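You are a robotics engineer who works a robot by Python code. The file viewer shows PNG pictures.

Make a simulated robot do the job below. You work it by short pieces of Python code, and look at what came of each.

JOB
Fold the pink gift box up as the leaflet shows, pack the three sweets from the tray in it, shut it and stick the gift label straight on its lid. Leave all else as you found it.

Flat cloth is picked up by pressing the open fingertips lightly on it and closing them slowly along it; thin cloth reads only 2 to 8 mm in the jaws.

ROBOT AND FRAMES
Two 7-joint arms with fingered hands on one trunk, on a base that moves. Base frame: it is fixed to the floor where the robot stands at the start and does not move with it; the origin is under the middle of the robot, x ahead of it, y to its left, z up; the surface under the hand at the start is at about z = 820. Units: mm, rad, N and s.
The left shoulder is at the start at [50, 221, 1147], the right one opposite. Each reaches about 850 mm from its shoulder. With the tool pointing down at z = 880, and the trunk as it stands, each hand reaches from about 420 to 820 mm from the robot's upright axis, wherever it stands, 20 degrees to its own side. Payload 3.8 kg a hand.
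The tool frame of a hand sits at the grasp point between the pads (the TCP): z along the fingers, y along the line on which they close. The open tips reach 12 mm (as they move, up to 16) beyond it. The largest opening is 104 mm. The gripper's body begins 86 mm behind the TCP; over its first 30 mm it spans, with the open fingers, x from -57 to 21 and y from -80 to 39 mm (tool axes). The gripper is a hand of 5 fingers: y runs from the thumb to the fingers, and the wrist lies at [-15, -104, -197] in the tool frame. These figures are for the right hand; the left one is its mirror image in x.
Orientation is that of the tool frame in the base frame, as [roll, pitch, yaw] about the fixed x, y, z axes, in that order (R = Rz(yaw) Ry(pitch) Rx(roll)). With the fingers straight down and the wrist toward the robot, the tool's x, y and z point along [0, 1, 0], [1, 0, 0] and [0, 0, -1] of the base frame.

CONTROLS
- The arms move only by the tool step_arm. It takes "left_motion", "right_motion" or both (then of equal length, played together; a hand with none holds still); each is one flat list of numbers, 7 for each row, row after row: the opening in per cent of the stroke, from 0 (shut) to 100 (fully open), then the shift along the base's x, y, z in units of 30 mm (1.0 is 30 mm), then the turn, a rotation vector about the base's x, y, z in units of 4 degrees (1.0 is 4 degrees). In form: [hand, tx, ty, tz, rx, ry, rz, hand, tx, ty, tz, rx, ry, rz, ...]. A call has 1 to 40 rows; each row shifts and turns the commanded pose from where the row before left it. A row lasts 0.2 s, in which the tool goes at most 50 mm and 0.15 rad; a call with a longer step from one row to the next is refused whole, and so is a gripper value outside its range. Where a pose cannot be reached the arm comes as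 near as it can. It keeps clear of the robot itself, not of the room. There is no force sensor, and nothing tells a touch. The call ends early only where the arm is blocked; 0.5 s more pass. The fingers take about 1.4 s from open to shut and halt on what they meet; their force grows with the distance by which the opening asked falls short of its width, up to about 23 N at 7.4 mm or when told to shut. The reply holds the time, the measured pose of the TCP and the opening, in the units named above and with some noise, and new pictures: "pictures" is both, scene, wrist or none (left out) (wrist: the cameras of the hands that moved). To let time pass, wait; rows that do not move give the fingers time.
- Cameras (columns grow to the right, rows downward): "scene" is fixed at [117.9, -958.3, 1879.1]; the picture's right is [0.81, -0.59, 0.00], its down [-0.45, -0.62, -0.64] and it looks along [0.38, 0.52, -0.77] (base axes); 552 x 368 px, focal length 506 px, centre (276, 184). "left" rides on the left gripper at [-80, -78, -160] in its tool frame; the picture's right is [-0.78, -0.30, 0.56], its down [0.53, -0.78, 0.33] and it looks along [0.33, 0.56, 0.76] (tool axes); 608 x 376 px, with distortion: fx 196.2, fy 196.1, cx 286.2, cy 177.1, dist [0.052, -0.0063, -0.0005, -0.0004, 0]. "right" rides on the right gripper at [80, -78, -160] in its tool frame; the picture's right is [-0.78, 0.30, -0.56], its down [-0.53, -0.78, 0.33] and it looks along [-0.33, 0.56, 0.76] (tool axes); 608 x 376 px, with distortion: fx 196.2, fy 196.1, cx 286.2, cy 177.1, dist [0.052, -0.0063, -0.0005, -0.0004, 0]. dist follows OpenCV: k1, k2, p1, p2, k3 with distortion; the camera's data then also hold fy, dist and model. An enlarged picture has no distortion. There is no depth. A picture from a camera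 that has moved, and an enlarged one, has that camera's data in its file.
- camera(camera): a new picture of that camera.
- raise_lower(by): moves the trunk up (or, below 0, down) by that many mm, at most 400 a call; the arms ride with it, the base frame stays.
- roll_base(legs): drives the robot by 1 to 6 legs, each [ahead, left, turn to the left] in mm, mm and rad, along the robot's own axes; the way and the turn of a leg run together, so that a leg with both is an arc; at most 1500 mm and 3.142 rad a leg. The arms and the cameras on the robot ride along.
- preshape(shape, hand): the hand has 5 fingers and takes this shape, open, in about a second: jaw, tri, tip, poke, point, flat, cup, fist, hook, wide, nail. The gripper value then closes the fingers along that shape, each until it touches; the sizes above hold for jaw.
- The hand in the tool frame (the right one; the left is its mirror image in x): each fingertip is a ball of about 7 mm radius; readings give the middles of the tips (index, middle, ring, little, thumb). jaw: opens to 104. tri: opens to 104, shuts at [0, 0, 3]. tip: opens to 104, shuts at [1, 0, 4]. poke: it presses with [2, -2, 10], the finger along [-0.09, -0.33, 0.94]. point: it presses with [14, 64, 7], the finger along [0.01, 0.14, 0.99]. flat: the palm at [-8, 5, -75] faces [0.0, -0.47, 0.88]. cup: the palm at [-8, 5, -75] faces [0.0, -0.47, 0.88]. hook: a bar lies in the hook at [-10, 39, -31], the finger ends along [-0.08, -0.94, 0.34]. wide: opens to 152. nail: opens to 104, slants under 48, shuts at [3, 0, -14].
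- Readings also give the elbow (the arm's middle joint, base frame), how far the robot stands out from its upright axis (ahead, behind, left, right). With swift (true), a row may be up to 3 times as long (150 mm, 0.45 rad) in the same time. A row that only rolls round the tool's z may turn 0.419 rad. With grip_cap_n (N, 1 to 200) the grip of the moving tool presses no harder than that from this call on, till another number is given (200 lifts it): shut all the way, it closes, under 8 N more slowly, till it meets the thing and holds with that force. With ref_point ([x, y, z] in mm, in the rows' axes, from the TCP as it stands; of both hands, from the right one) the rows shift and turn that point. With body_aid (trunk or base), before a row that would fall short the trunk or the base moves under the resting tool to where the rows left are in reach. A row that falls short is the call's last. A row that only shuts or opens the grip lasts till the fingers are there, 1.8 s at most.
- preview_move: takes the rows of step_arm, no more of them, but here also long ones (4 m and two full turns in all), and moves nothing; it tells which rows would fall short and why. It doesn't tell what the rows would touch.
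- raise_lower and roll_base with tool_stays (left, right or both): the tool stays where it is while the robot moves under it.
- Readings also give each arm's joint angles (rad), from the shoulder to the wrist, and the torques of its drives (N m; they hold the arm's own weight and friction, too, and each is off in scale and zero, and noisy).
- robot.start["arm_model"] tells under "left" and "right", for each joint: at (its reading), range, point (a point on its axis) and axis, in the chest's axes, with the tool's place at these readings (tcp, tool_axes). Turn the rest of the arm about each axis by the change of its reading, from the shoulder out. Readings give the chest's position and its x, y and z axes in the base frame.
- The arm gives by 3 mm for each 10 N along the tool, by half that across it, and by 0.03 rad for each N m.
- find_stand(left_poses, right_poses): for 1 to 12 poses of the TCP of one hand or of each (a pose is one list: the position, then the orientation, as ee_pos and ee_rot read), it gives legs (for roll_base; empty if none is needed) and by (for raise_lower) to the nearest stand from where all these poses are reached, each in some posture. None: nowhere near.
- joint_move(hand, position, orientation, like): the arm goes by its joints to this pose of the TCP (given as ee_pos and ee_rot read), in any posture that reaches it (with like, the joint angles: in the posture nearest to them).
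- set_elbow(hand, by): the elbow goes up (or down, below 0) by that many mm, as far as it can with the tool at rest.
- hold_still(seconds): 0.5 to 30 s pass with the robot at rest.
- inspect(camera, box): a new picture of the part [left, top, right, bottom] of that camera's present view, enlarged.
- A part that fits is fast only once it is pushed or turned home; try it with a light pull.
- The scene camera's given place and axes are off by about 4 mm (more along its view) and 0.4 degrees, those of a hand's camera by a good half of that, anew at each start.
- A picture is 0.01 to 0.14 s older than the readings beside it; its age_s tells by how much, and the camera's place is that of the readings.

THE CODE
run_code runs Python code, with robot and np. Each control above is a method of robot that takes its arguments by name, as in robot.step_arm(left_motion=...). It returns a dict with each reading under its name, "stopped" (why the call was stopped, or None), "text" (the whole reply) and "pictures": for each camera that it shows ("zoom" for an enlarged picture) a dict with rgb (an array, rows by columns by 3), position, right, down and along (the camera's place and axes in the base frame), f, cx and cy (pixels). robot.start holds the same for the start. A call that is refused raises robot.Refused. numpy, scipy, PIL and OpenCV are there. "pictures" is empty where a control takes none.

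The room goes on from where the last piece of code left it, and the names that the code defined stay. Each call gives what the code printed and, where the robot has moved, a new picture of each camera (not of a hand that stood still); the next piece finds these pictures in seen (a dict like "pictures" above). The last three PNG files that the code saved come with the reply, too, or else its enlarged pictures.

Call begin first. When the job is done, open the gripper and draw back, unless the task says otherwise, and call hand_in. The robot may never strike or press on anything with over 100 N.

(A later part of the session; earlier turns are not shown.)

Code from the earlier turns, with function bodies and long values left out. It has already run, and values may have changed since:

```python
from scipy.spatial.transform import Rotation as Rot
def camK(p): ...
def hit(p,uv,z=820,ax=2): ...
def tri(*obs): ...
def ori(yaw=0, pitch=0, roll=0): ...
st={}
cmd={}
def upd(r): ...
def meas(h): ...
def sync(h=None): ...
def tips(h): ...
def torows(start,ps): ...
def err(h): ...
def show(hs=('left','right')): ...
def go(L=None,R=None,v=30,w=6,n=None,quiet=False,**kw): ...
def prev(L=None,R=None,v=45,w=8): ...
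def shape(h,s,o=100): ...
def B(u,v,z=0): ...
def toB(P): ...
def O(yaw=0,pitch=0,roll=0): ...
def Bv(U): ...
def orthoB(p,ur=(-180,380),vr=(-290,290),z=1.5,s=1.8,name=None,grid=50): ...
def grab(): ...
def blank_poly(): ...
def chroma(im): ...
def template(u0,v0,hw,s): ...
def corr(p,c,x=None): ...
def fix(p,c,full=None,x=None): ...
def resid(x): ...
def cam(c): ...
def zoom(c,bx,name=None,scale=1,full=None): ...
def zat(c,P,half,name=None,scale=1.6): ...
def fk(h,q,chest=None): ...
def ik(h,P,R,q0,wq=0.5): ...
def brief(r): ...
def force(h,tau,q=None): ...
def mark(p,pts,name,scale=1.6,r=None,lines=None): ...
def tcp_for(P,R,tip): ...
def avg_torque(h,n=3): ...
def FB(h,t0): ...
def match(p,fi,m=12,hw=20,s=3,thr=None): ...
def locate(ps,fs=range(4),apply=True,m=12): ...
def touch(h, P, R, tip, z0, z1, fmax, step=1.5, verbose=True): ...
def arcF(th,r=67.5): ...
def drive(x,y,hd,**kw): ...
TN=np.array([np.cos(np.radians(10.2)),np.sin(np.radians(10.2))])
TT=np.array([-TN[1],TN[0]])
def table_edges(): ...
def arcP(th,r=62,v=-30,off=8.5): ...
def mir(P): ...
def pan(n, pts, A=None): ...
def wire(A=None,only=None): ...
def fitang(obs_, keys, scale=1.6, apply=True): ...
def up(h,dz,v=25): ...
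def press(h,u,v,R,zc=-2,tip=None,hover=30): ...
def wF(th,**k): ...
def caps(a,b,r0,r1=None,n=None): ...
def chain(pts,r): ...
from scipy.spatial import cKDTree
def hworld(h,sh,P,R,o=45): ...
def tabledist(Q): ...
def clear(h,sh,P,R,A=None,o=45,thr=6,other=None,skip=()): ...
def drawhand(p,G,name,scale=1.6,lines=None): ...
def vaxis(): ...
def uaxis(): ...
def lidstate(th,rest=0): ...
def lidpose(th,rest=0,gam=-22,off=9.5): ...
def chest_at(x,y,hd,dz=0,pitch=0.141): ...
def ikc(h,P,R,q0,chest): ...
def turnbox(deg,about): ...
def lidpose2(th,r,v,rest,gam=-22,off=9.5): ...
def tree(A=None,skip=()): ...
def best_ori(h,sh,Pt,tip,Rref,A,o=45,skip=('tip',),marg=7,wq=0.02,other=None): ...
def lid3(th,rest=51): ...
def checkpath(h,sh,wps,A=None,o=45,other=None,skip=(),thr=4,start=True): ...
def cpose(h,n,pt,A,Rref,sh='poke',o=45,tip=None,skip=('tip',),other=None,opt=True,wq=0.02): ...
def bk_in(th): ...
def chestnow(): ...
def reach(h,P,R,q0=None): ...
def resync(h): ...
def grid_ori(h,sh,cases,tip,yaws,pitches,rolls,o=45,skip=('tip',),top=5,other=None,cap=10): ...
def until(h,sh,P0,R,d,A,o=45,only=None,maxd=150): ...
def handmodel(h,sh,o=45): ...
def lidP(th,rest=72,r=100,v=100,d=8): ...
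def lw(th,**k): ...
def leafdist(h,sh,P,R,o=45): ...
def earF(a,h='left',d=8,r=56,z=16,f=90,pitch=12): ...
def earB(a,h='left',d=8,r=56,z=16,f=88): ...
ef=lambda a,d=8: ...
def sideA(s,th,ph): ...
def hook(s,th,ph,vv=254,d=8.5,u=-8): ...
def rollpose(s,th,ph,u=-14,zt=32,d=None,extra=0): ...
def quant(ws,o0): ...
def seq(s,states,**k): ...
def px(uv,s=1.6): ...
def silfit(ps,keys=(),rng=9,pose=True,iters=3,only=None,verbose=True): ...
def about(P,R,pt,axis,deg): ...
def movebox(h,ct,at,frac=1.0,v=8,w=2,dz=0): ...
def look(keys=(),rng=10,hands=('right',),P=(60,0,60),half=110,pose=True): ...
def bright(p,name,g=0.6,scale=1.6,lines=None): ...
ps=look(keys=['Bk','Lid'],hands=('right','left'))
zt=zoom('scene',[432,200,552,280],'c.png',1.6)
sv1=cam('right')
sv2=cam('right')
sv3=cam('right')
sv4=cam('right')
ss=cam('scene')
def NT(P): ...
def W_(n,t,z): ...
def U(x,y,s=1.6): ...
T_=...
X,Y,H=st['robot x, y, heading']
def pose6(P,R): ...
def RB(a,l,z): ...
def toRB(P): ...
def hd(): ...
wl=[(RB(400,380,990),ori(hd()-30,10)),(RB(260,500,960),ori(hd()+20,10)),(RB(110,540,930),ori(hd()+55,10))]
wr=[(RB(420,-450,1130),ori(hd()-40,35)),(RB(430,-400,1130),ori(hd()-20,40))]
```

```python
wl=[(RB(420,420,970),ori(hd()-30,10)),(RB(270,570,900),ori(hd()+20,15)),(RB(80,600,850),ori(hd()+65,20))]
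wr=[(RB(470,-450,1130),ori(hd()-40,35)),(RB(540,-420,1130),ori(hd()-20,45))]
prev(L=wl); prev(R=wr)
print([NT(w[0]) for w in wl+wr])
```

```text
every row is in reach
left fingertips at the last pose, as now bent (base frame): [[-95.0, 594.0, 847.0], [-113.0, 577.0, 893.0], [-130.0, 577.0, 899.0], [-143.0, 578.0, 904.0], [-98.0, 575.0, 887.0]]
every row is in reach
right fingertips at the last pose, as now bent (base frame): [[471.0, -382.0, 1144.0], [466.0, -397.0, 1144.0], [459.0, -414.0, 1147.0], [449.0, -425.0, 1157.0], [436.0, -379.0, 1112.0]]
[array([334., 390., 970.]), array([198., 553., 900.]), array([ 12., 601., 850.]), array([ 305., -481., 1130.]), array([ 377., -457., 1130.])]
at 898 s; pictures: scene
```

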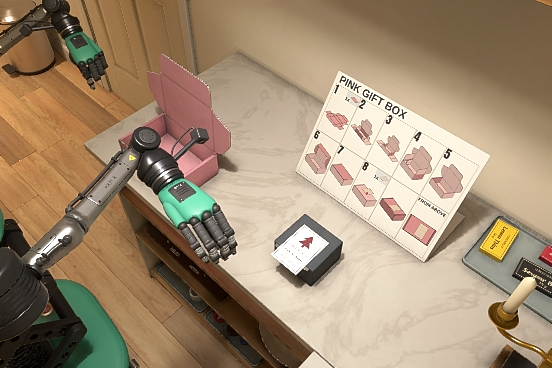

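```python
go(L=wl,quiet=True); go(R=wr,quiet=True)
CH=[]
def logch():
    X,Y,H=st['robot x, y, heading']; ax=np.array(st['chest axes'])
    CH.append((st['trunk travel left (down, up)'][0],toRB(st['chest position']),round(np.degrees(np.arcsin(-ax[0,2])),1)))
    print(CH[-1],'elbows',toRB(st['left_elbow']),toRB(st['right_elbow']),'hands',toRB(st['left_ee_pos']),toRB(st['right_ee_pos']),st['stands out'])
logch()
for by in (-70,-70,-70):
    r=upd(robot.raise_lower(by=by,tool_stays='right')); print(r['stopped']); logch()
sync(); mark(cam('left'),[],'a.png')
```

```text
(-225.0, array([  11.,   -0., 1153.]), np.float64(8.1)) elbows [-170.  174.  957.] [  38. -503. 1224.] hands [ 77. 601. 850.] [ 539. -420. 1130.] [570.0, 381.0, 638.0, 579.0]
None
(-155.0, array([  37.,   -2., 1078.]), np.float64(13.5)) elbows [-167.  172.  915.] [  26. -476. 1206.] hands [ 76. 600. 780.] [ 538. -420. 1132.] [569.0, 381.0, 637.0, 554.0]
None
(-85.0, array([ 70.,  -0., 998.]), np.float64(20.3)) elbows [-157.  166.  879.] [  14. -436. 1164.] hands [ 77. 601. 709.] [ 538. -420. 1131.] [569.0, 381.0, 637.0, 509.0]
None
(-15.0, array([109.,  -1., 911.]), np.float64(28.6)) elbows [-142.  168.  863.] [  27. -406. 1087.] hands [ 77. 601. 640.] [ 538. -420. 1131.] [569.0, 381.0, 638.0, 481.0]
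at 913 s; pictures: scene, right, left, a.png
```

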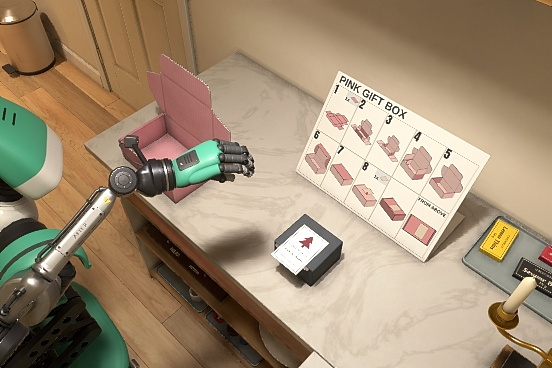

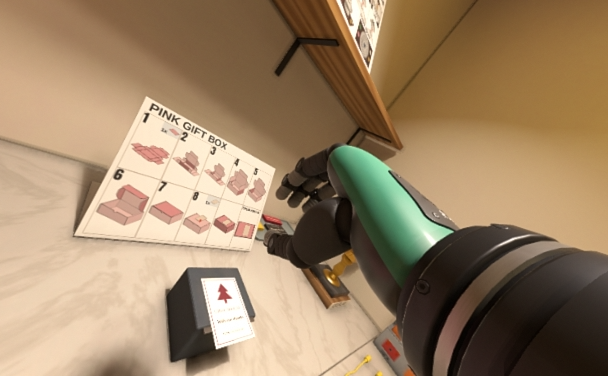

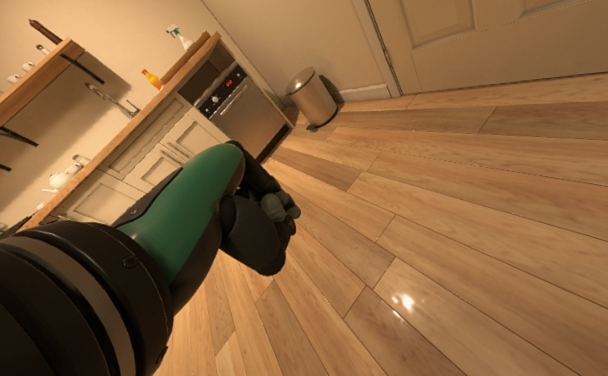

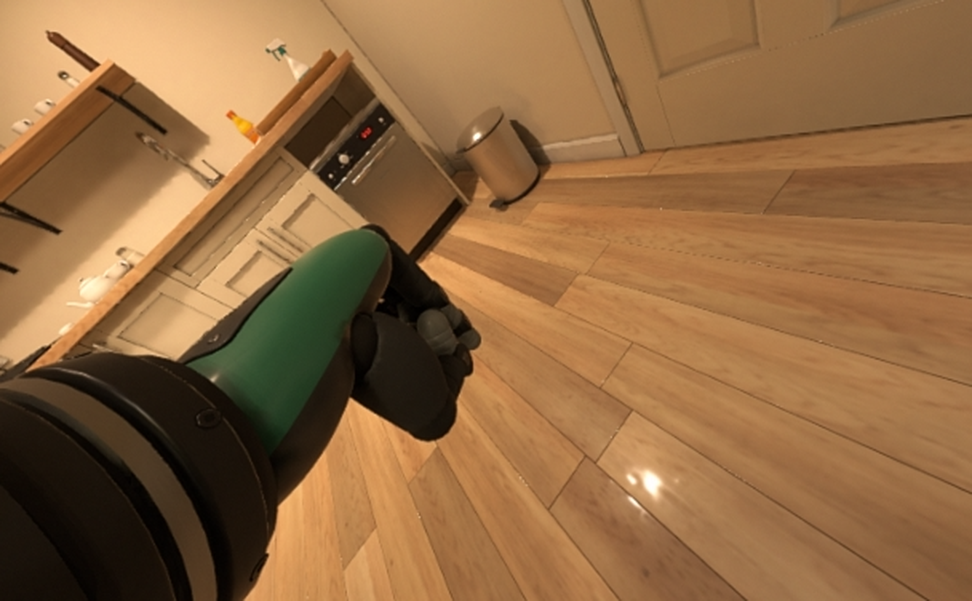

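```python
upd(robot.raise_lower(by=70,tool_stays='right')); logch(); sync()
def rbgrid(z):
    L=[]
    for a in (-400,-200,0,200,250): L.append([RB(a,-300,z),RB(a,300,z)])
    for l in (-300,-250,0,250,300): L.append([RB(-400,l,z),RB(250,l,z)])
    return L
mark(ps[1],[],'a.png',lines=rbgrid(150)); mark(ps[2],[],'b.png',lines=rbgrid(150))
```

```text
(-85.0, array([ 73.,   0., 991.]), np.float64(20.9)) elbows [-170.  177.  901.] [  14. -429. 1161.] hands [ 77. 601. 710.] [ 538. -420. 1130.] [570.0, 381.0, 638.0, 504.0]
at 915 s; pictures: scene, left, a.png, b.png
```

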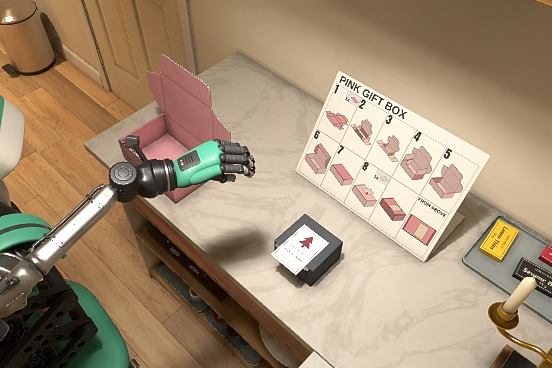

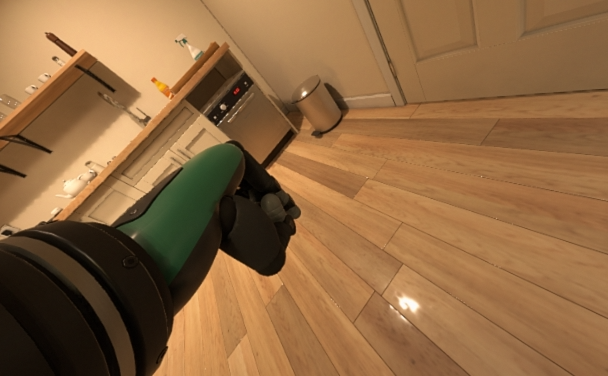

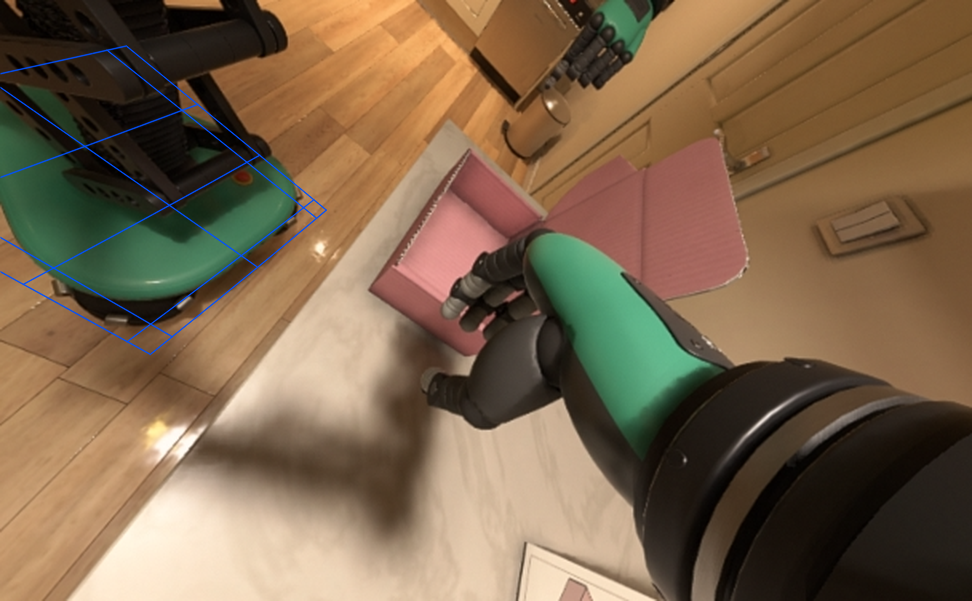

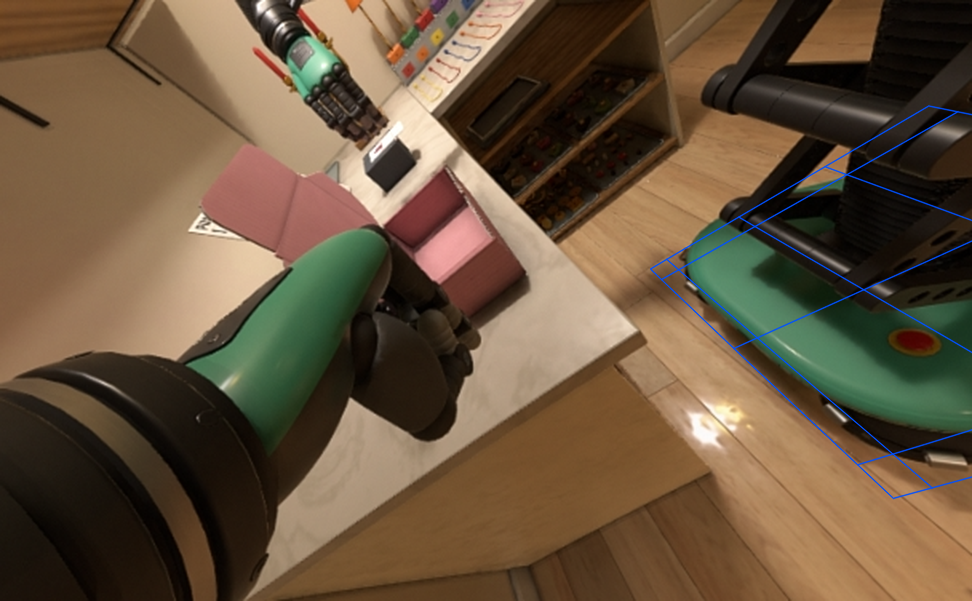

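```python
def driveNT(n,t,dh,**kw):
    P=W_(n,t,0); r=drive(P[0],P[1],10.2+dh,**kw); X,Y,H=st['robot x, y, heading']; print('at',NT([X,Y,0])[:2],round(hd()-10.2,1),'stopped',r['stopped'])
driveNT(-110,-100,12)
driveNT(-60,-395,12)
print(NT(st['right_ee_pos']),NT(st['right_elbow']),NT(st['left_ee_pos']))
mark(cam('scene'),[],'a.png',scale=2)
```

```text
['clock: 917.6', 'trunk travel left (down, up): [-82.0, 374.0]', 'robot x, y, heading: [-89.2, -118.3, 0.391]', 'chest position: [-23.5, -89.8, 992.1]']
at [-109. -101.] 12.2 stopped None
['clock: 920.7', 'trunk travel left (down, up): [-82.0, 374.0]', 'robot x, y, heading: [9.5, -404.0, 0.389]', 'chest position: [78.3, -376.3, 992.3]']
at [ -62. -399.] 12.1 stopped None
[ 555. -695. 1132.] [  41. -816. 1163.] [-111.  206.  709.]
at 921 s; pictures: scene, right, left, a.png
```

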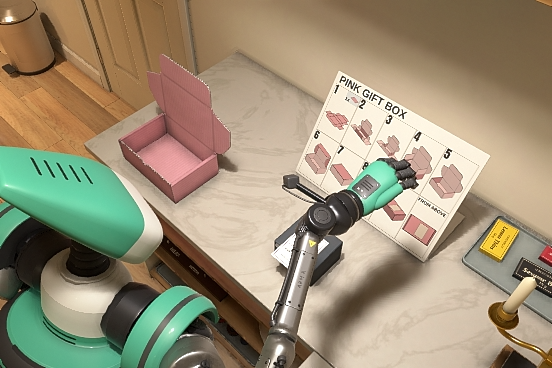

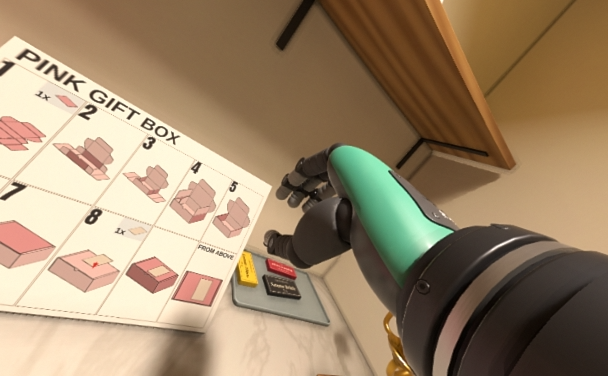

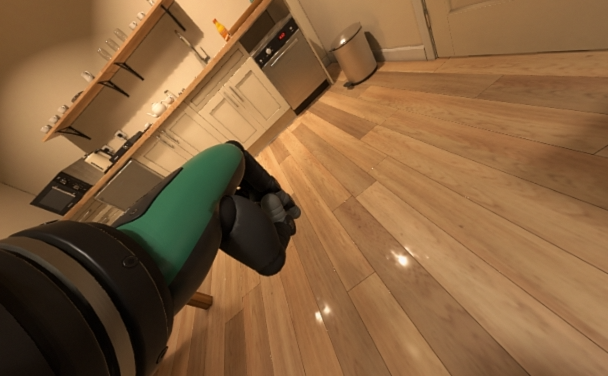

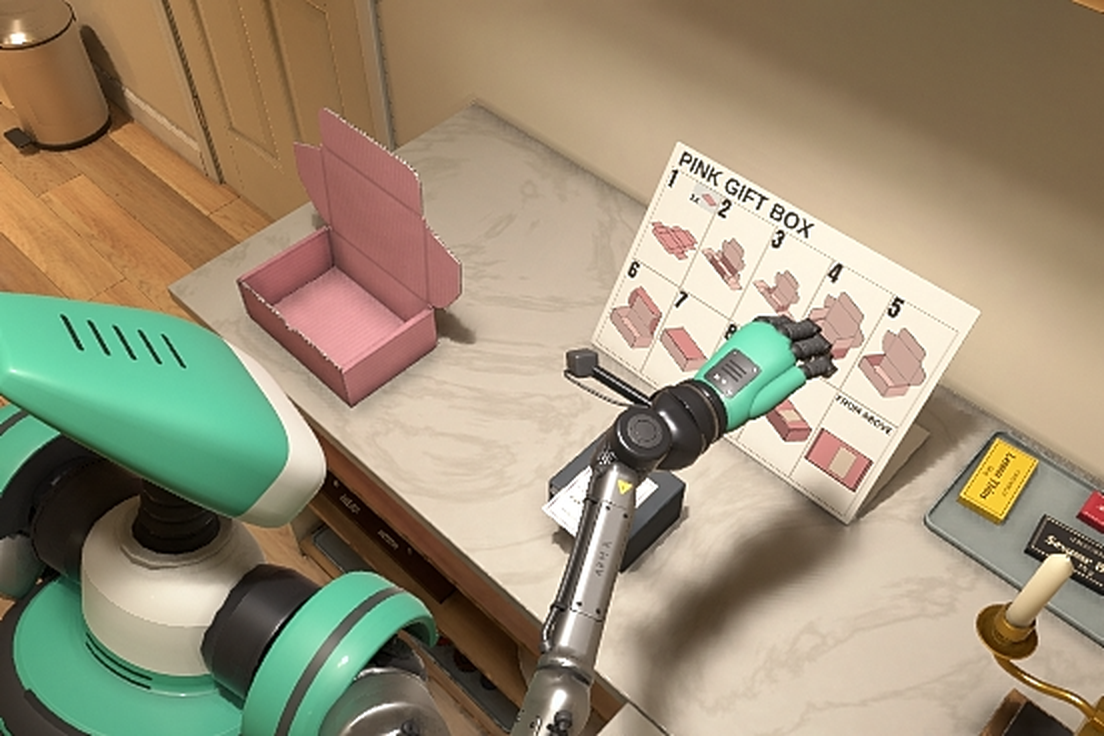

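```python
def oT(yaw,pitch,roll=0): return ori(10.2+yaw,pitch,roll)
z1=zat('right',W_(810,-960,835),60,'a.png')
wp=[(W_(600,-800,1080),oT(-40,30))]
print(leafdist('right','jaw',*wp[0])); prev(R=wp); go(R=wp,quiet=True)
print(NT(st['right_elbow']))
z2=zat('right',W_(810,-960,835),90,'b.png')
```

```text
154
every row is in reach
right fingertips at the last pose, as now bent (base frame): [[754.0, -687.0, 1087.0], [745.0, -701.0, 1087.0], [735.0, -716.0, 1091.0], [724.0, -726.0, 1102.0], [715.0, -672.0, 1065.0]]
[ 137. -803. 1178.]
at 923 s; pictures: scene, right, a.png, b.png
```

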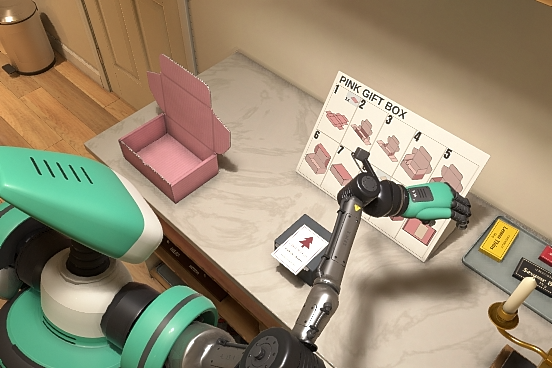

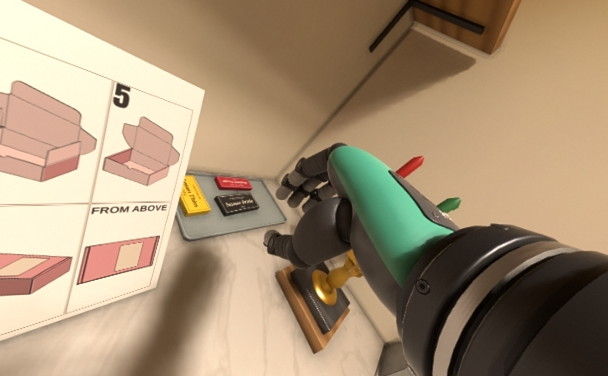

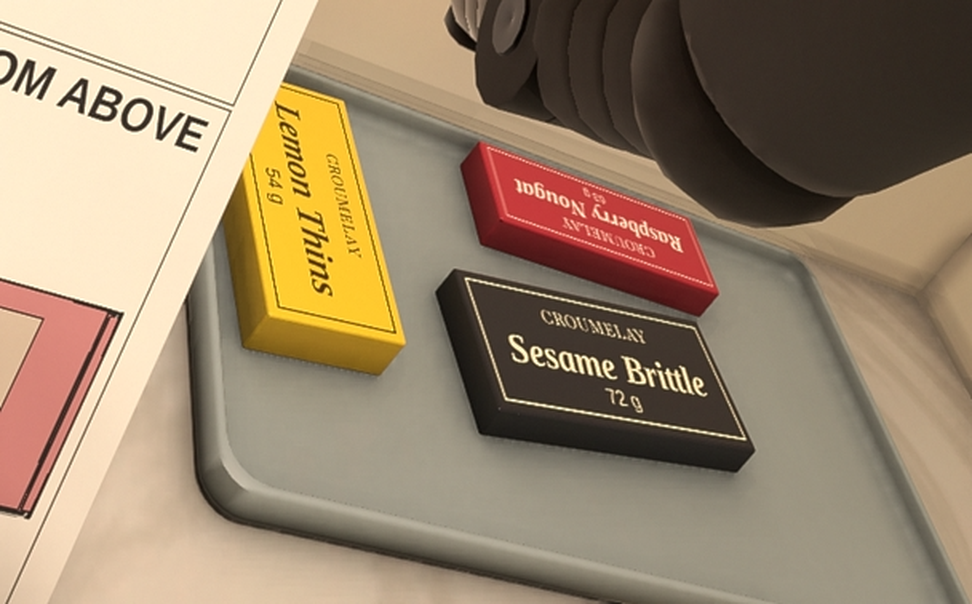

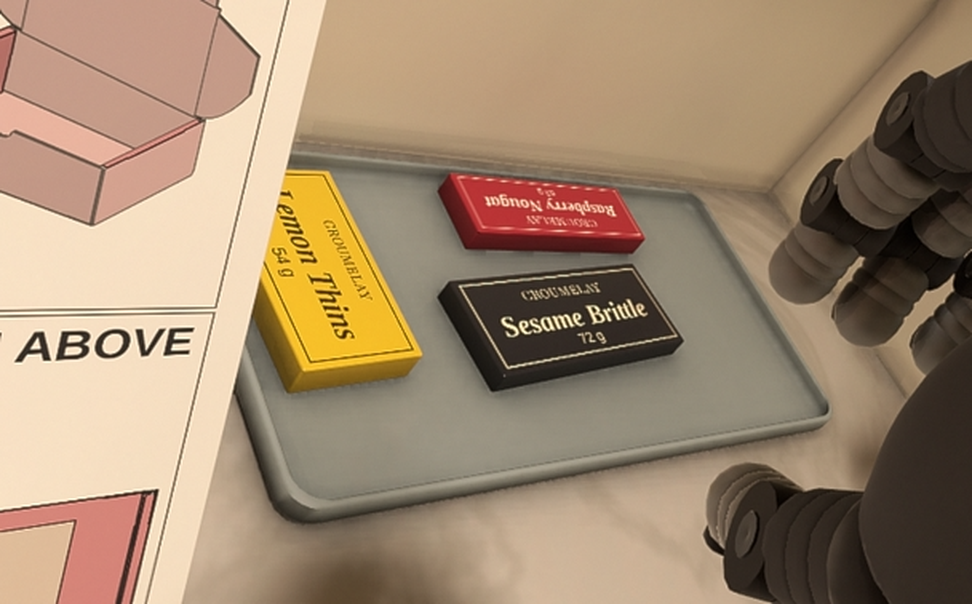

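```python
C={'yBR':[(zt,642,222),(z1,343,100),(z2,329,172)],'yFR':[(zt,510,441),(z1,405,343),(z2,422,353)],'yFL':[(zt,354,349),(z1,268,315),(z2,303,370)],
'yFRb':[(zt,496,461),(z1,379,375),(z2,408,374)],'yFLb':[(zt,340,372),(z1,243,346),(z2,289,391)],
'bBL':[(zt,665,421),(z1,455,269),(z2,452,281)],'bFL':[(zt,599,541),(z1,497,409),(z2,504,372)],'bFLb':[(zt,587,559),(z1,479,433),(z2,493,390)],
'bBR':[(z1,695,322),(z2,634,265)],'bFR':[(z1,754,449),(z2,683,339)],
'rBL':[(zt,850,333),(z1,481,142),(z2,451,174)],'rFL':[(zt,795,408),(z1,500,220),(z2,475,230)],'rFLb':[(zt,779,432),(z1,481,245),(z2,464,249)],
'rBR':[(z1,685,215),(z2,613,189)],'rFR':[(z1,718,293),(z2,644,238)]}
for k,o in C.items():
    X_,e=tri(*[(p,U(a,b)) for p,a,b in o]); print(k,NT(X_),e,[NT(hit(p,U(a,b),821 if k.endswith('b') else 837))[:2].tolist() for p,a,b in o])
```

```text
yBR [ 888. -910.  838.] [0.8, 2.0, 1.3] [[888.0, -910.0], [891.0, -909.0], [889.0, -912.0]]
yFR [ 781. -919.  836.] [1.6, 1.6, 0.8] [[778.0, -919.0], [782.0, -917.0], [781.0, -919.0]]
yFL [ 777. -865.  836.] [1.0, 1.4, 0.8] [[775.0, -865.0], [777.0, -863.0], [776.0, -865.0]]
yFRb [ 781. -919.  822.] [0.6, 1.6, 1.3] [[781.0, -919.0], [783.0, -918.0], [781.0, -921.0]]
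yFLb [ 777. -865.  822.] [1.2, 1.6, 1.1] [[776.0, -865.0], [779.0, -865.0], [778.0, -867.0]]
bBL [ 824. -952.  834.] [1.0, 1.9, 1.3] [[820.0, -952.0], [822.0, -948.0], [822.0, -951.0]]
bFL [ 769. -958.  833.] [1.4, 1.4, 1.6] [[764.0, -958.0], [766.0, -952.0], [768.0, -956.0]]
bFLb [ 768. -958.  822.] [0.8, 1.6, 1.2] [[768.0, -958.0], [770.0, -958.0], [769.0, -960.0]]
bBR [  825. -1063.   846.] [1.3, 1.3] [[836.0, -1073.0], [834.0, -1077.0]]
bFR [  777. -1077.   840.] [0.7, 0.7] [[780.0, -1080.0], [780.0, -1082.0]]
rBL [ 896. -980.  836.] [0.8, 1.6, 1.0] [[895.0, -981.0], [897.0, -979.0], [895.0, -981.0]]
rFL [ 857. -980.  835.] [0.7, 0.7, 0.3] [[854.0, -981.0], [855.0, -978.0], [855.0, -978.0]]
rFLb [ 857. -981.  821.] [0.8, 1.2, 0.6] [[856.0, -981.0], [858.0, -981.0], [856.0, -982.0]]
rBR [  883. -1079.   849.] [0.6, 0.6] [[899.0, -1095.0], [895.0, -1096.0]]
rFR [  849. -1088.   844.] [0.7, 0.7] [[857.0, -1096.0], [855.0, -1098.0]]
at 923 s; pictures: none, as the robot has not moved
```

```python
go(R=[(W_(620,-790,1080),oT(-20,30))],quiet=True)
driveNT(42,-418,12,tool_stays='right')
logch(); print('elbow',NT(st['right_elbow']))
mark(cam('scene'),[],'a.png',scale=2)
```

```text
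['clock: 926.8', 'trunk travel left (down, up): [-82.0, 374.0]', 'robot x, y, heading: [115.4, -403.1, 0.387]', 'chest position: [181.9, -375.1, 994.0]']
at [  42. -417.] 12.0 stopped None
(-82.0, array([ 73.,   1., 994.]), np.float64(20.8)) elbows [-170.  173.  903.] [   3. -453. 1119.] hands [ 77. 601. 710.] [ 487. -486. 1079.] [521.0, 379.0, 637.0, 542.0]
elbow [ 139. -860. 1119.]
at 927 s; pictures: scene, right, left, a.png
```

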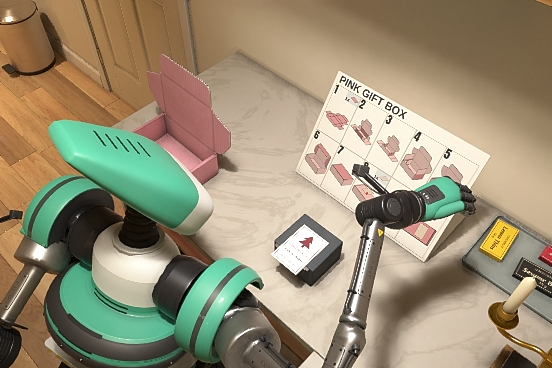

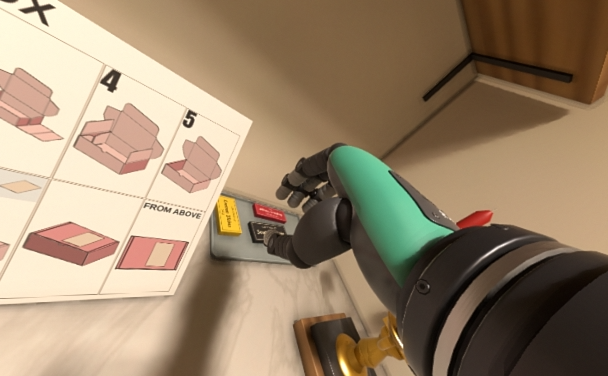

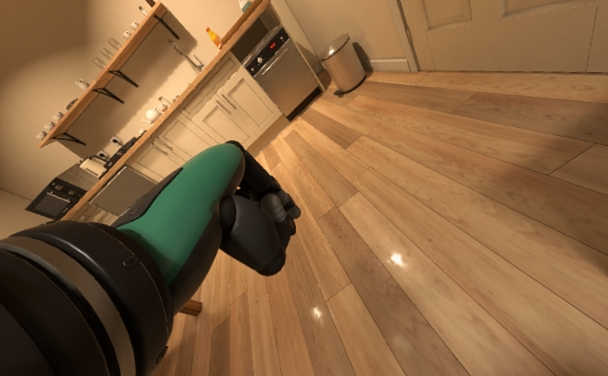

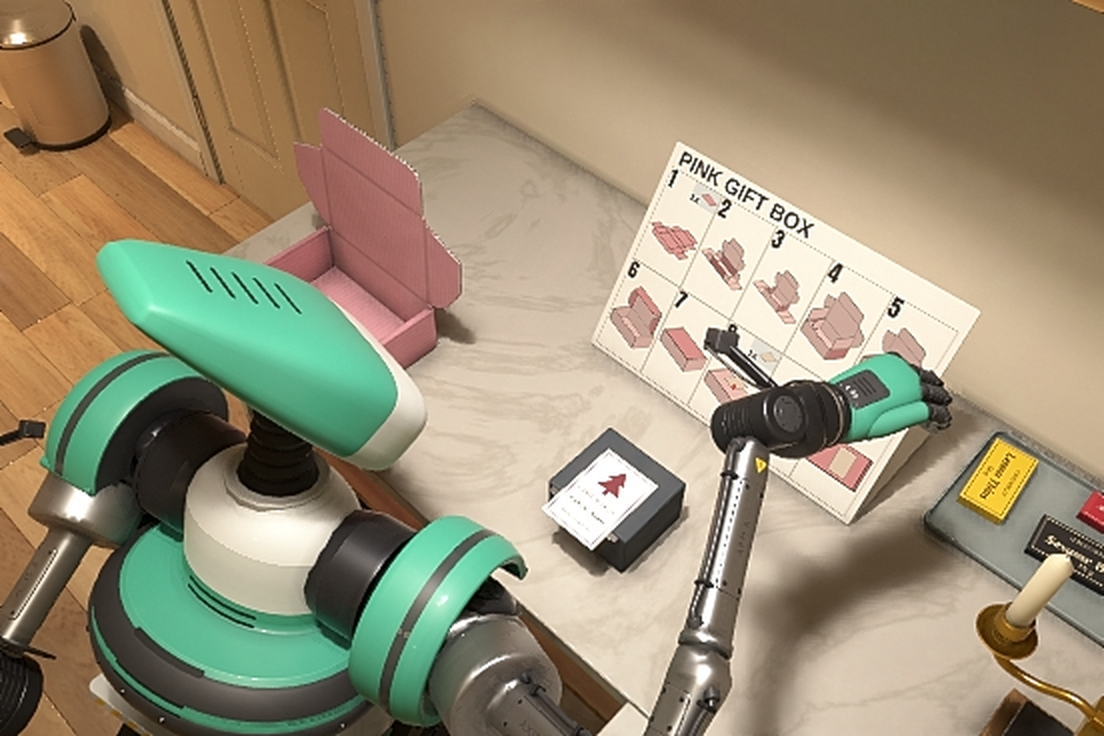

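```python
OB={}
def vline(n,t,z0,z1,r): return [np.r_[W_(n,t,z),r] for z in np.arange(z0,z1+1,10)]
cand=vline(514,-985,990,1180,14)+vline(514,-985,1035,1065,33)+vline(598,-1080,1020,1230,14)+vline(598,-1080,1080,1110,33)+vline(428,-1120,1020,1230,14)+vline(428,-1120,1080,1110,33)+vline(514,-1105,820,1210,30)
cand+=[np.r_[W_(514,t,985),15] for t in range(-1100,-980,10)]+[np.r_[W_(n,-1105+(n-514)*0.3,1010),15] for n in range(430,600,10)]
cand+=[np.r_[W_(n,t,840),20] for n in range(450,590,15) for t in range(-1160,-1040,15)]
OB['candles']=np.array(cand)
OB['leaflet']=np.array([np.r_[W_(655+146*s,t,820+267*s),3] for s in np.linspace(0,1,28) for t in np.linspace(-362,-787,36)]+[np.r_[W_(847-70*s,t,820+220*s),3] for s in np.linspace(0,1,20) for t in np.linspace(-362,-787,20)])
OB['dispenser']=np.array([np.r_[W_(n,t,z),10] for n in range(380,560,15) for t in range(-630,-505,15) for z in (840,880)])
OBT={k:(cKDTree(v[:,:3]),v) for k,v in OB.items()}
def armS(h,q,chest=None):
    pts=fk(h,q,chest)[2]
    return {'upper':np.array(caps(pts[1],pts[3],55,52)),'fore':np.array(caps(pts[3],pts[4],52,42)+caps(pts[4],pts[5],40,38))}
def obclear(G,thr=40):
    out={}
    for k,S in G.items():
        for n,(T,v) in OBT.items():
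            d=(np.linalg.norm(S[:,None,:3]-v[None,:,:3],axis=2)-S[:,None,3]-v[None,:,3]).min()
            if d<thr: out[k+':'+n]=round(float(d))
        d=(927-S[:,:2]@TN[:2]-S[:,3]).min()
        if d<thr: out[k+':wall']=round(float(d))
        if k in('upper','fore','cam','wrist'):
            on=(S[:,:2]@TN[:2]>311-S[:,3])|(S[:,:2]@TT[:2]<-738+S[:,3])
            if on.any():
                d=(S[on,2]-S[on,3]-818).min()
                if d<thr: out[k+':table']=round(float(d))
    return out
def nowclear(sh='tip',thr=40):
    G=hworld('right',sh,*meas('right'),60); G.update(armS('right',np.array(st['right_joint angles']))); return obclear(G,thr)
r=upd(robot.raise_lower(by=-50,tool_stays='right')); logch(); sync('left')
q0=np.array(st['right_joint angles']); print(q0,nowclear('jaw'))
for nm,(n,t,yaw) in {'black':(803.5,-1018,6.3),'black-l':(802,-1000,6.3),'red':(877,-1025,0.5)}.items():
    for roll in (0,-10,-20,-30,-40,-50):
        R=oT(yaw,0,roll); P=W_(n,t,833)
        q,e,pts=ikc('right',P,R,q0,chestnow()); G=hworld('right','jaw',P,R,65); G.update(armS('right',q))
        print(nm,roll,round(e,1),q.round(2),NT(pts[3]),obclear(G))
```

```text
(-32.0, array([ 99.,   1., 934.]), np.float64(26.4)) elbows [-155.  172.  884.] [  17. -446. 1066.] hands [ 75. 601. 658.] [ 486. -485. 1080.] [521.0, 379.0, 637.0, 542.0]
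[ 1.26  2.29 -0.21  2.02  1.54 -1.07  0.85] {}
black 0 26.6 [ 2.17  0.99 -0.61  0.19  0.95 -1.26 -0.8 ] [ 434. -799.  965.] {'wrist:candles': -2, 'fore:candles': 19}
black -10 9.8 [ 2.19  0.97 -0.74  0.19  0.96 -1.21 -0.83] [ 440. -791.  968.] {'wrist:candles': 20, 'upper:dispenser': 40, 'fore:candles': 31}
black -20 0.0 [ 1.97  1.09 -0.75  0.56  0.98 -1.21 -0.69] [ 422. -816.  929.] {'fore:candles': 37}
black -30 0.0 [ 1.77  1.2  -0.72  0.86  0.92 -1.15 -0.55] [ 397. -838.  905.] {'upper:table': 35, 'fore:table': 35}
black -40 0.0 [ 1.63  1.27 -0.72  1.05  0.8  -1.09 -0.44] [ 380. -850.  895.] {'upper:table': 25, 'fore:table': 25}
black -50 0.0 [ 1.51  1.32 -0.71  1.19  0.64 -1.04 -0.33] [ 367. -857.  890.] {'cam:leaflet': 39, 'cam:table': 35, 'upper:table': 20, 'fore:table': 20}
black-l 0 17.9 [ 2.18  0.98 -0.65  0.19  0.99 -1.29 -0.78] [ 437. -795.  967.] {'wrist:candles': 6, 'fore:candles': 25}
black-l -10 1.3 [ 2.2   0.95 -0.78  0.2   0.98 -1.24 -0.81] [ 443. -787.  969.] {'wrist:candles': 34, 'upper:dispenser': 38, 'fore:candles': 38}
black-l -20 0.0 [ 1.86  1.15 -0.72  0.73  1.   -1.24 -0.58] [ 410. -828.  915.] {'fore:candles': 38}
black-l -30 0.0 [ 1.71  1.23 -0.71  0.96  0.91 -1.17 -0.47] [ 390. -843.  901.] {'upper:table': 31, 'fore:table': 31}
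black-l -40 0.0 [ 1.59  1.29 -0.7   1.13  0.79 -1.12 -0.37] [ 375. -852.  894.] {'cam:leaflet': 29, 'upper:table': 24, 'fore:table': 24}
black-l -50 0.0 [ 1.49  1.33 -0.71  1.25  0.63 -1.08 -0.28] [ 364. -859.  889.] {'cam:leaflet': 21, 'cam:table': 35, 'upper:table': 19, 'fore:table': 19}
red 0 62.3 [ 2.11  0.91 -0.49  0.19  0.8  -1.05 -0.65] [ 449. -783.  957.] {'palm:wall': 11, 'index:wall': -1, 'tip:wall': 1, 'upper:dispenser': 33}
red -10 48.7 [ 2.12  0.88 -0.54  0.19  0.72 -1.   -0.68] [ 455. -774.  958.] {'palm:wall': 11, 'index:wall': -1, 'tip:wall': 1, 'upper:dispenser': 29}
red -20 35.2 [ 2.12  0.85 -0.66  0.19  0.69 -0.95 -0.68] [ 461. -765.  958.] {'palm:wall': 11, 'index:wall': -1, 'tip:wall': 1, 'upper:dispenser': 25}
red -30 22.1 [ 2.12  0.83 -0.81  0.19  0.68 -0.89 -0.66] [ 468. -756.  955.] {'palm:wall': 11, 'index:wall': -1, 'tip:wall': 1, 'upper:dispenser': 20}
red -40 9.8 [ 2.11  0.8  -0.95  0.19  0.64 -0.83 -0.61] [ 474. -746.  950.] {'palm:wall': 11, 'index:wall': -1, 'tip:wall': 1, 'upper:dispenser': 14}
red -50 0.0 [ 2.04  0.83 -1.08  0.33  0.56 -0.82 -0.47] [ 472. -754.  932.] {'palm:wall': 11, 'wrist:leaflet': 25, 'cam:table': 35, 'index:wall': -1, 'tip:wall': 2, 'upper:dispenser': 11, 'fore:leaflet': 36}
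at 929 s; pictures: scene, left
```

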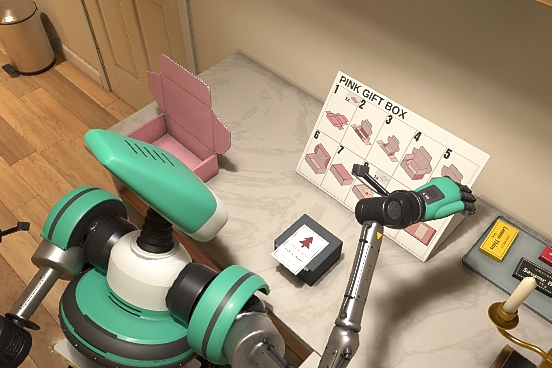

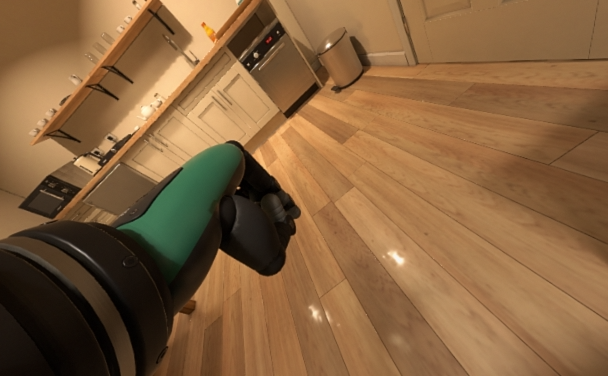

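```python
shape('right','tip',68); upd(robot.hold_still(seconds=0.5))
print(st['right_fingertips'],st['right_gripper_width'])
def safe_go(wps,sh='jaw',step=30,v=20,minc=12,verbose=True,**kw):
    for w in wps:
        P0,R0c=cmd['right'][:2]; P1,R1=w[0],w[1]; rv=(R1*R0c.inv()).as_rotvec()
        n=int(max(1,np.ceil(np.linalg.norm(P1-P0)/step),np.ceil(np.linalg.norm(rv)/0.15)))
        for t in np.linspace(0,1,n+1)[1:]:
            P=P0+(P1-P0)*t; R=Rot.from_rotvec(rv*t)*R0c
            q,e,pts=ikc('right',P,R,np.array(st['right_joint angles']),chestnow())
            G=hworld('right',sh,P,R,60); G.update(armS('right',q)); c=obclear(G,minc)
            c={k:d for k,d in c.items() if not k.endswith('wall') or d<4}
            if c or e>3: print('HALT before',NT(P),c,round(e,1)); return False
            go(R=[(P,R)],v=v,quiet=True,**kw)
        if verbose: print(NT(st['right_ee_pos']),'elbow',NT(st['right_elbow']),'chest z',st['chest position'][2],'q4',st['right_joint angles'][3],nowclear(sh))
    return True
Rb=oT(6.3,0,-22)
safe_go([(W_(660,-880,1020),oT(-10,20,-15)),(W_(750,-960,940),oT(0,5,-22)),(W_(800,-1010,880),Rb)])
zb=zat('right',W_(800,-1010,835),100,'a.png')
```

```text
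[[-0.7, 42.7, 4.2], [-9.6, -4.1, -47.6], [-24.4, -6.4, -55.1], [-36.9, -8.2, -62.0], [-0.4, -42.2, 3.1]] 69.1
[ 659. -880. 1020.] elbow [ 196. -865. 1046.] chest z 933.7 q4 1.773 {}
[ 749. -960.  939.] elbow [ 312. -851. 1044.] chest z 932.5 q4 1.19 {'fore:candles': 25}
HALT before [ 775. -985.  910.] {'fore:candles': 11} 0.0
at 940 s; pictures: scene, right, a.png
```

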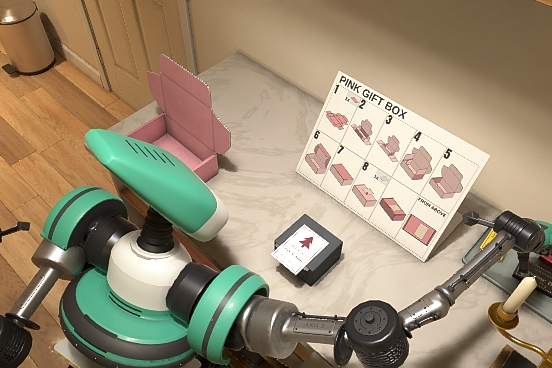

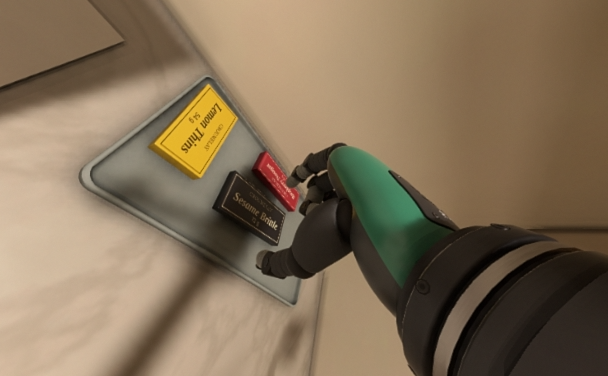

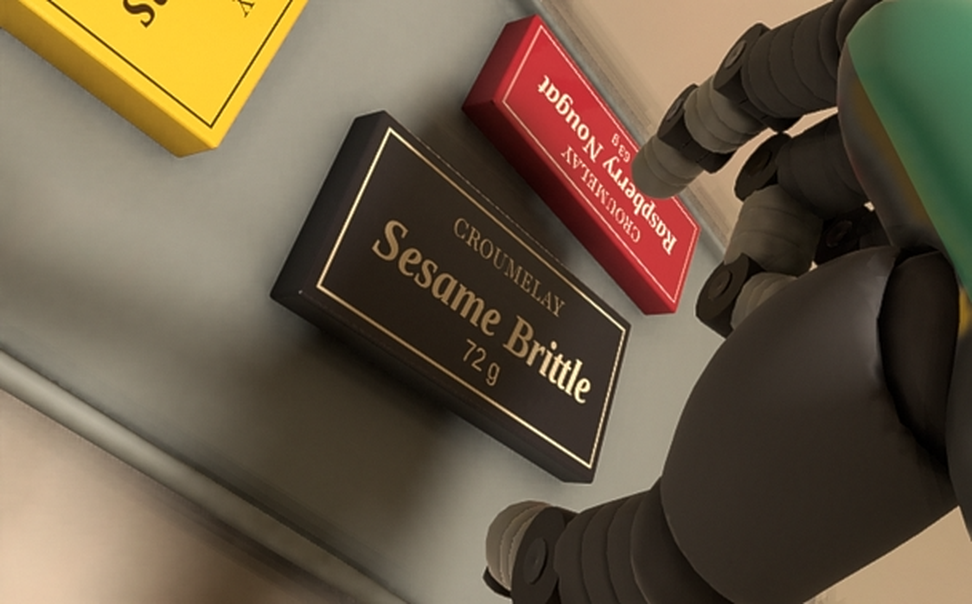

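```python
r=upd(robot.set_elbow(hand='right',by=60)); brief(r)
print('elbow',NT(st['right_elbow']),st['right_joint angles'],nowclear('jaw',70)); show(['right'])
q0=np.array(st['right_joint angles'])
for roll in (-22,-28,-34):
  for P in (W_(775,-985,905),W_(800,-1008,865),W_(802,-1010,833)):
    R=oT(6.3,0,roll); q,e,pts=ikc('right',P,R,q0,chestnow()); G=hworld('right','jaw',P,R,65); G.update(armS('right',q))
    print(roll,NT(P),round(e,1),q.round(2),NT(pts[3]),obclear(G))
mark(cam('scene'),[],'a.png',scale=2)
```

```text
['clock: 941.2', 'trunk travel left (down, up): [-32.0, 424.0]', 'robot x, y, heading: [115.3, -403.1, 0.387]', 'chest position: [208.4, -363.3, 931.4]']
elbow [ 335. -798. 1100.] [0.229, 2.344, -0.281, 1.082, 2.435, -0.733, -0.471] {'wrist:candles': 62, 'fore:candles': 43}
right pos [ 922.3 -822.   924.1] err [-0.36  0.1  -0.9 ] rot err [0.16 0.3  0.28] w 69.1
-22 [ 775. -985.  905.] 0.0 [ 0.07  2.29 -0.17  0.91  2.48 -0.82 -0.62] [ 365. -801. 1076.] {'fore:candles': 32}
-22 [  800. -1008.   865.] 0.0 [-0.21  2.24 -0.02  0.68  2.6  -0.82 -0.74] [ 403. -799. 1037.] {'fore:candles': 28}
-22 [  802. -1010.   833.] 0.0 [-0.23  2.21 -0.02  0.73  2.58 -0.75 -0.73] [ 403. -804. 1028.] {'fore:candles': 25}
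-28 [ 775. -985.  905.] 0.0 [ 0.13  2.34 -0.25  1.04  2.4  -0.7  -0.55] [ 357. -794. 1091.] {}
-28 [  800. -1008.   865.] 0.0 [-0.1   2.27 -0.12  0.84  2.47 -0.69 -0.64] [ 391. -798. 1054.] {'fore:candles': 36}
-28 [  802. -1010.   833.] 0.0 [-0.14  2.24 -0.12  0.88  2.46 -0.62 -0.63] [ 393. -802. 1045.] {'fore:candles': 34}
-34 [ 775. -985.  905.] 0.0 [ 0.15  2.41 -0.34  1.14  2.33 -0.59 -0.47] [ 354. -782. 1106.] {}
-34 [  800. -1008.   865.] 0.0 [-0.05  2.32 -0.23  0.97  2.37 -0.56 -0.54] [ 386. -790. 1070.] {}
-34 [  802. -1010.   833.] 0.0 [-0.09  2.31 -0.23  1.    2.36 -0.49 -0.52] [ 391. -793. 1061.] {}
at 941 s; pictures: scene, a.png
```

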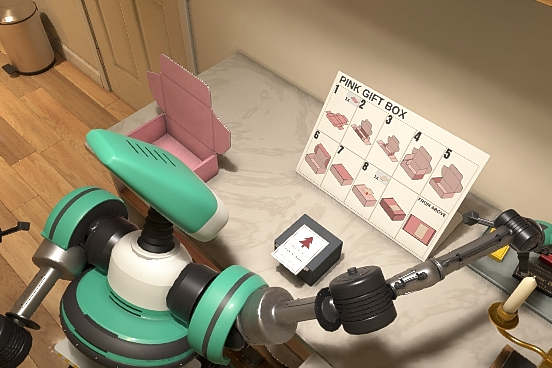

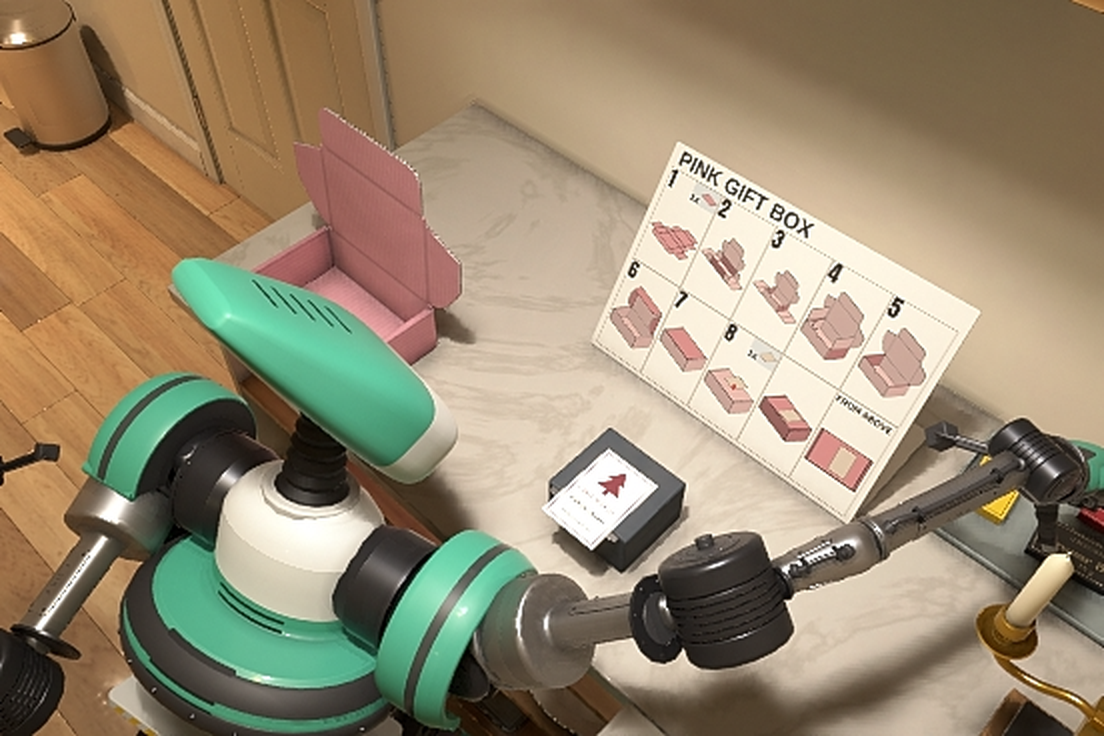

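```python
C2={'bBL':[(zt,665,421),(z1,455,269),(z2,452,281),(zb,385,111)],'bFL':[(zt,599,541),(z1,497,409),(z2,504,372),(zb,301,292)],'bBR':[(z1,695,322),(z2,634,265),(zb,632,325)],'bFR':[(z1,754,449),(z2,683,339),(zb,592,482)],
'rBL':[(zt,850,333),(z1,481,142),(z2,451,174),(zb,538,15)],'rFL':[(zt,795,408),(z1,500,220),(z2,475,230),(zb,494,103)],'rFR':[(z1,718,293),(z2,644,238),(zb,675,312)],'rBR':[(z1,685,215),(z2,613,189),(zb,700,225)]}
for k,o in C2.items():
    X_,e=tri(*[(p,U(a,b)) for p,a,b in o]); print(k,NT(X_),e,NT(hit(zb,U(*o[-1][1:]),834 if k[0]=='b' else 836)))
Rb=oT(6.3,0,-26)
safe_go([(W_(800,-1008,875),Rb)])
print(NT(tips('right')[[0,4]]))
zb2=zat('right',W_(802,-1010,835),110,'a.png')
```

```text
bBL [ 824. -952.  834.] [1.0, 1.8, 1.4, 0.2] [ 824. -952.  834.]
bFL [ 769. -958.  833.] [1.2, 1.7, 1.4, 0.8] [ 768. -958.  834.]
bBR [  830. -1069.   842.] [1.5, 1.5, 1.1] [  838. -1079.   834.]
bFR [  779. -1079.   838.] [0.9, 0.7, 0.4] [  782. -1085.   834.]
rBL [ 896. -980.  836.] [0.8, 1.6, 1.0, 0.0] [ 896. -981.  836.]
rFL [ 857. -981.  835.] [0.5, 1.2, 0.5, 1.5] [ 855. -981.  836.]
rFR [  850. -1089.   843.] [0.9, 0.5, 0.4] [  856. -1099.   836.]
rBR [  884. -1082.   848.] [1.1, 0.2, 1.0] [  898. -1098.   836.]
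[  798. -1008.   876.] elbow [ 391. -797. 1044.] chest z 929.9 q4 0.773 {'fore:candles': 30}
[[  841. -1005.   872.]
 [  757. -1014.   873.]]
at 944 s; pictures: scene, right, a.png
```

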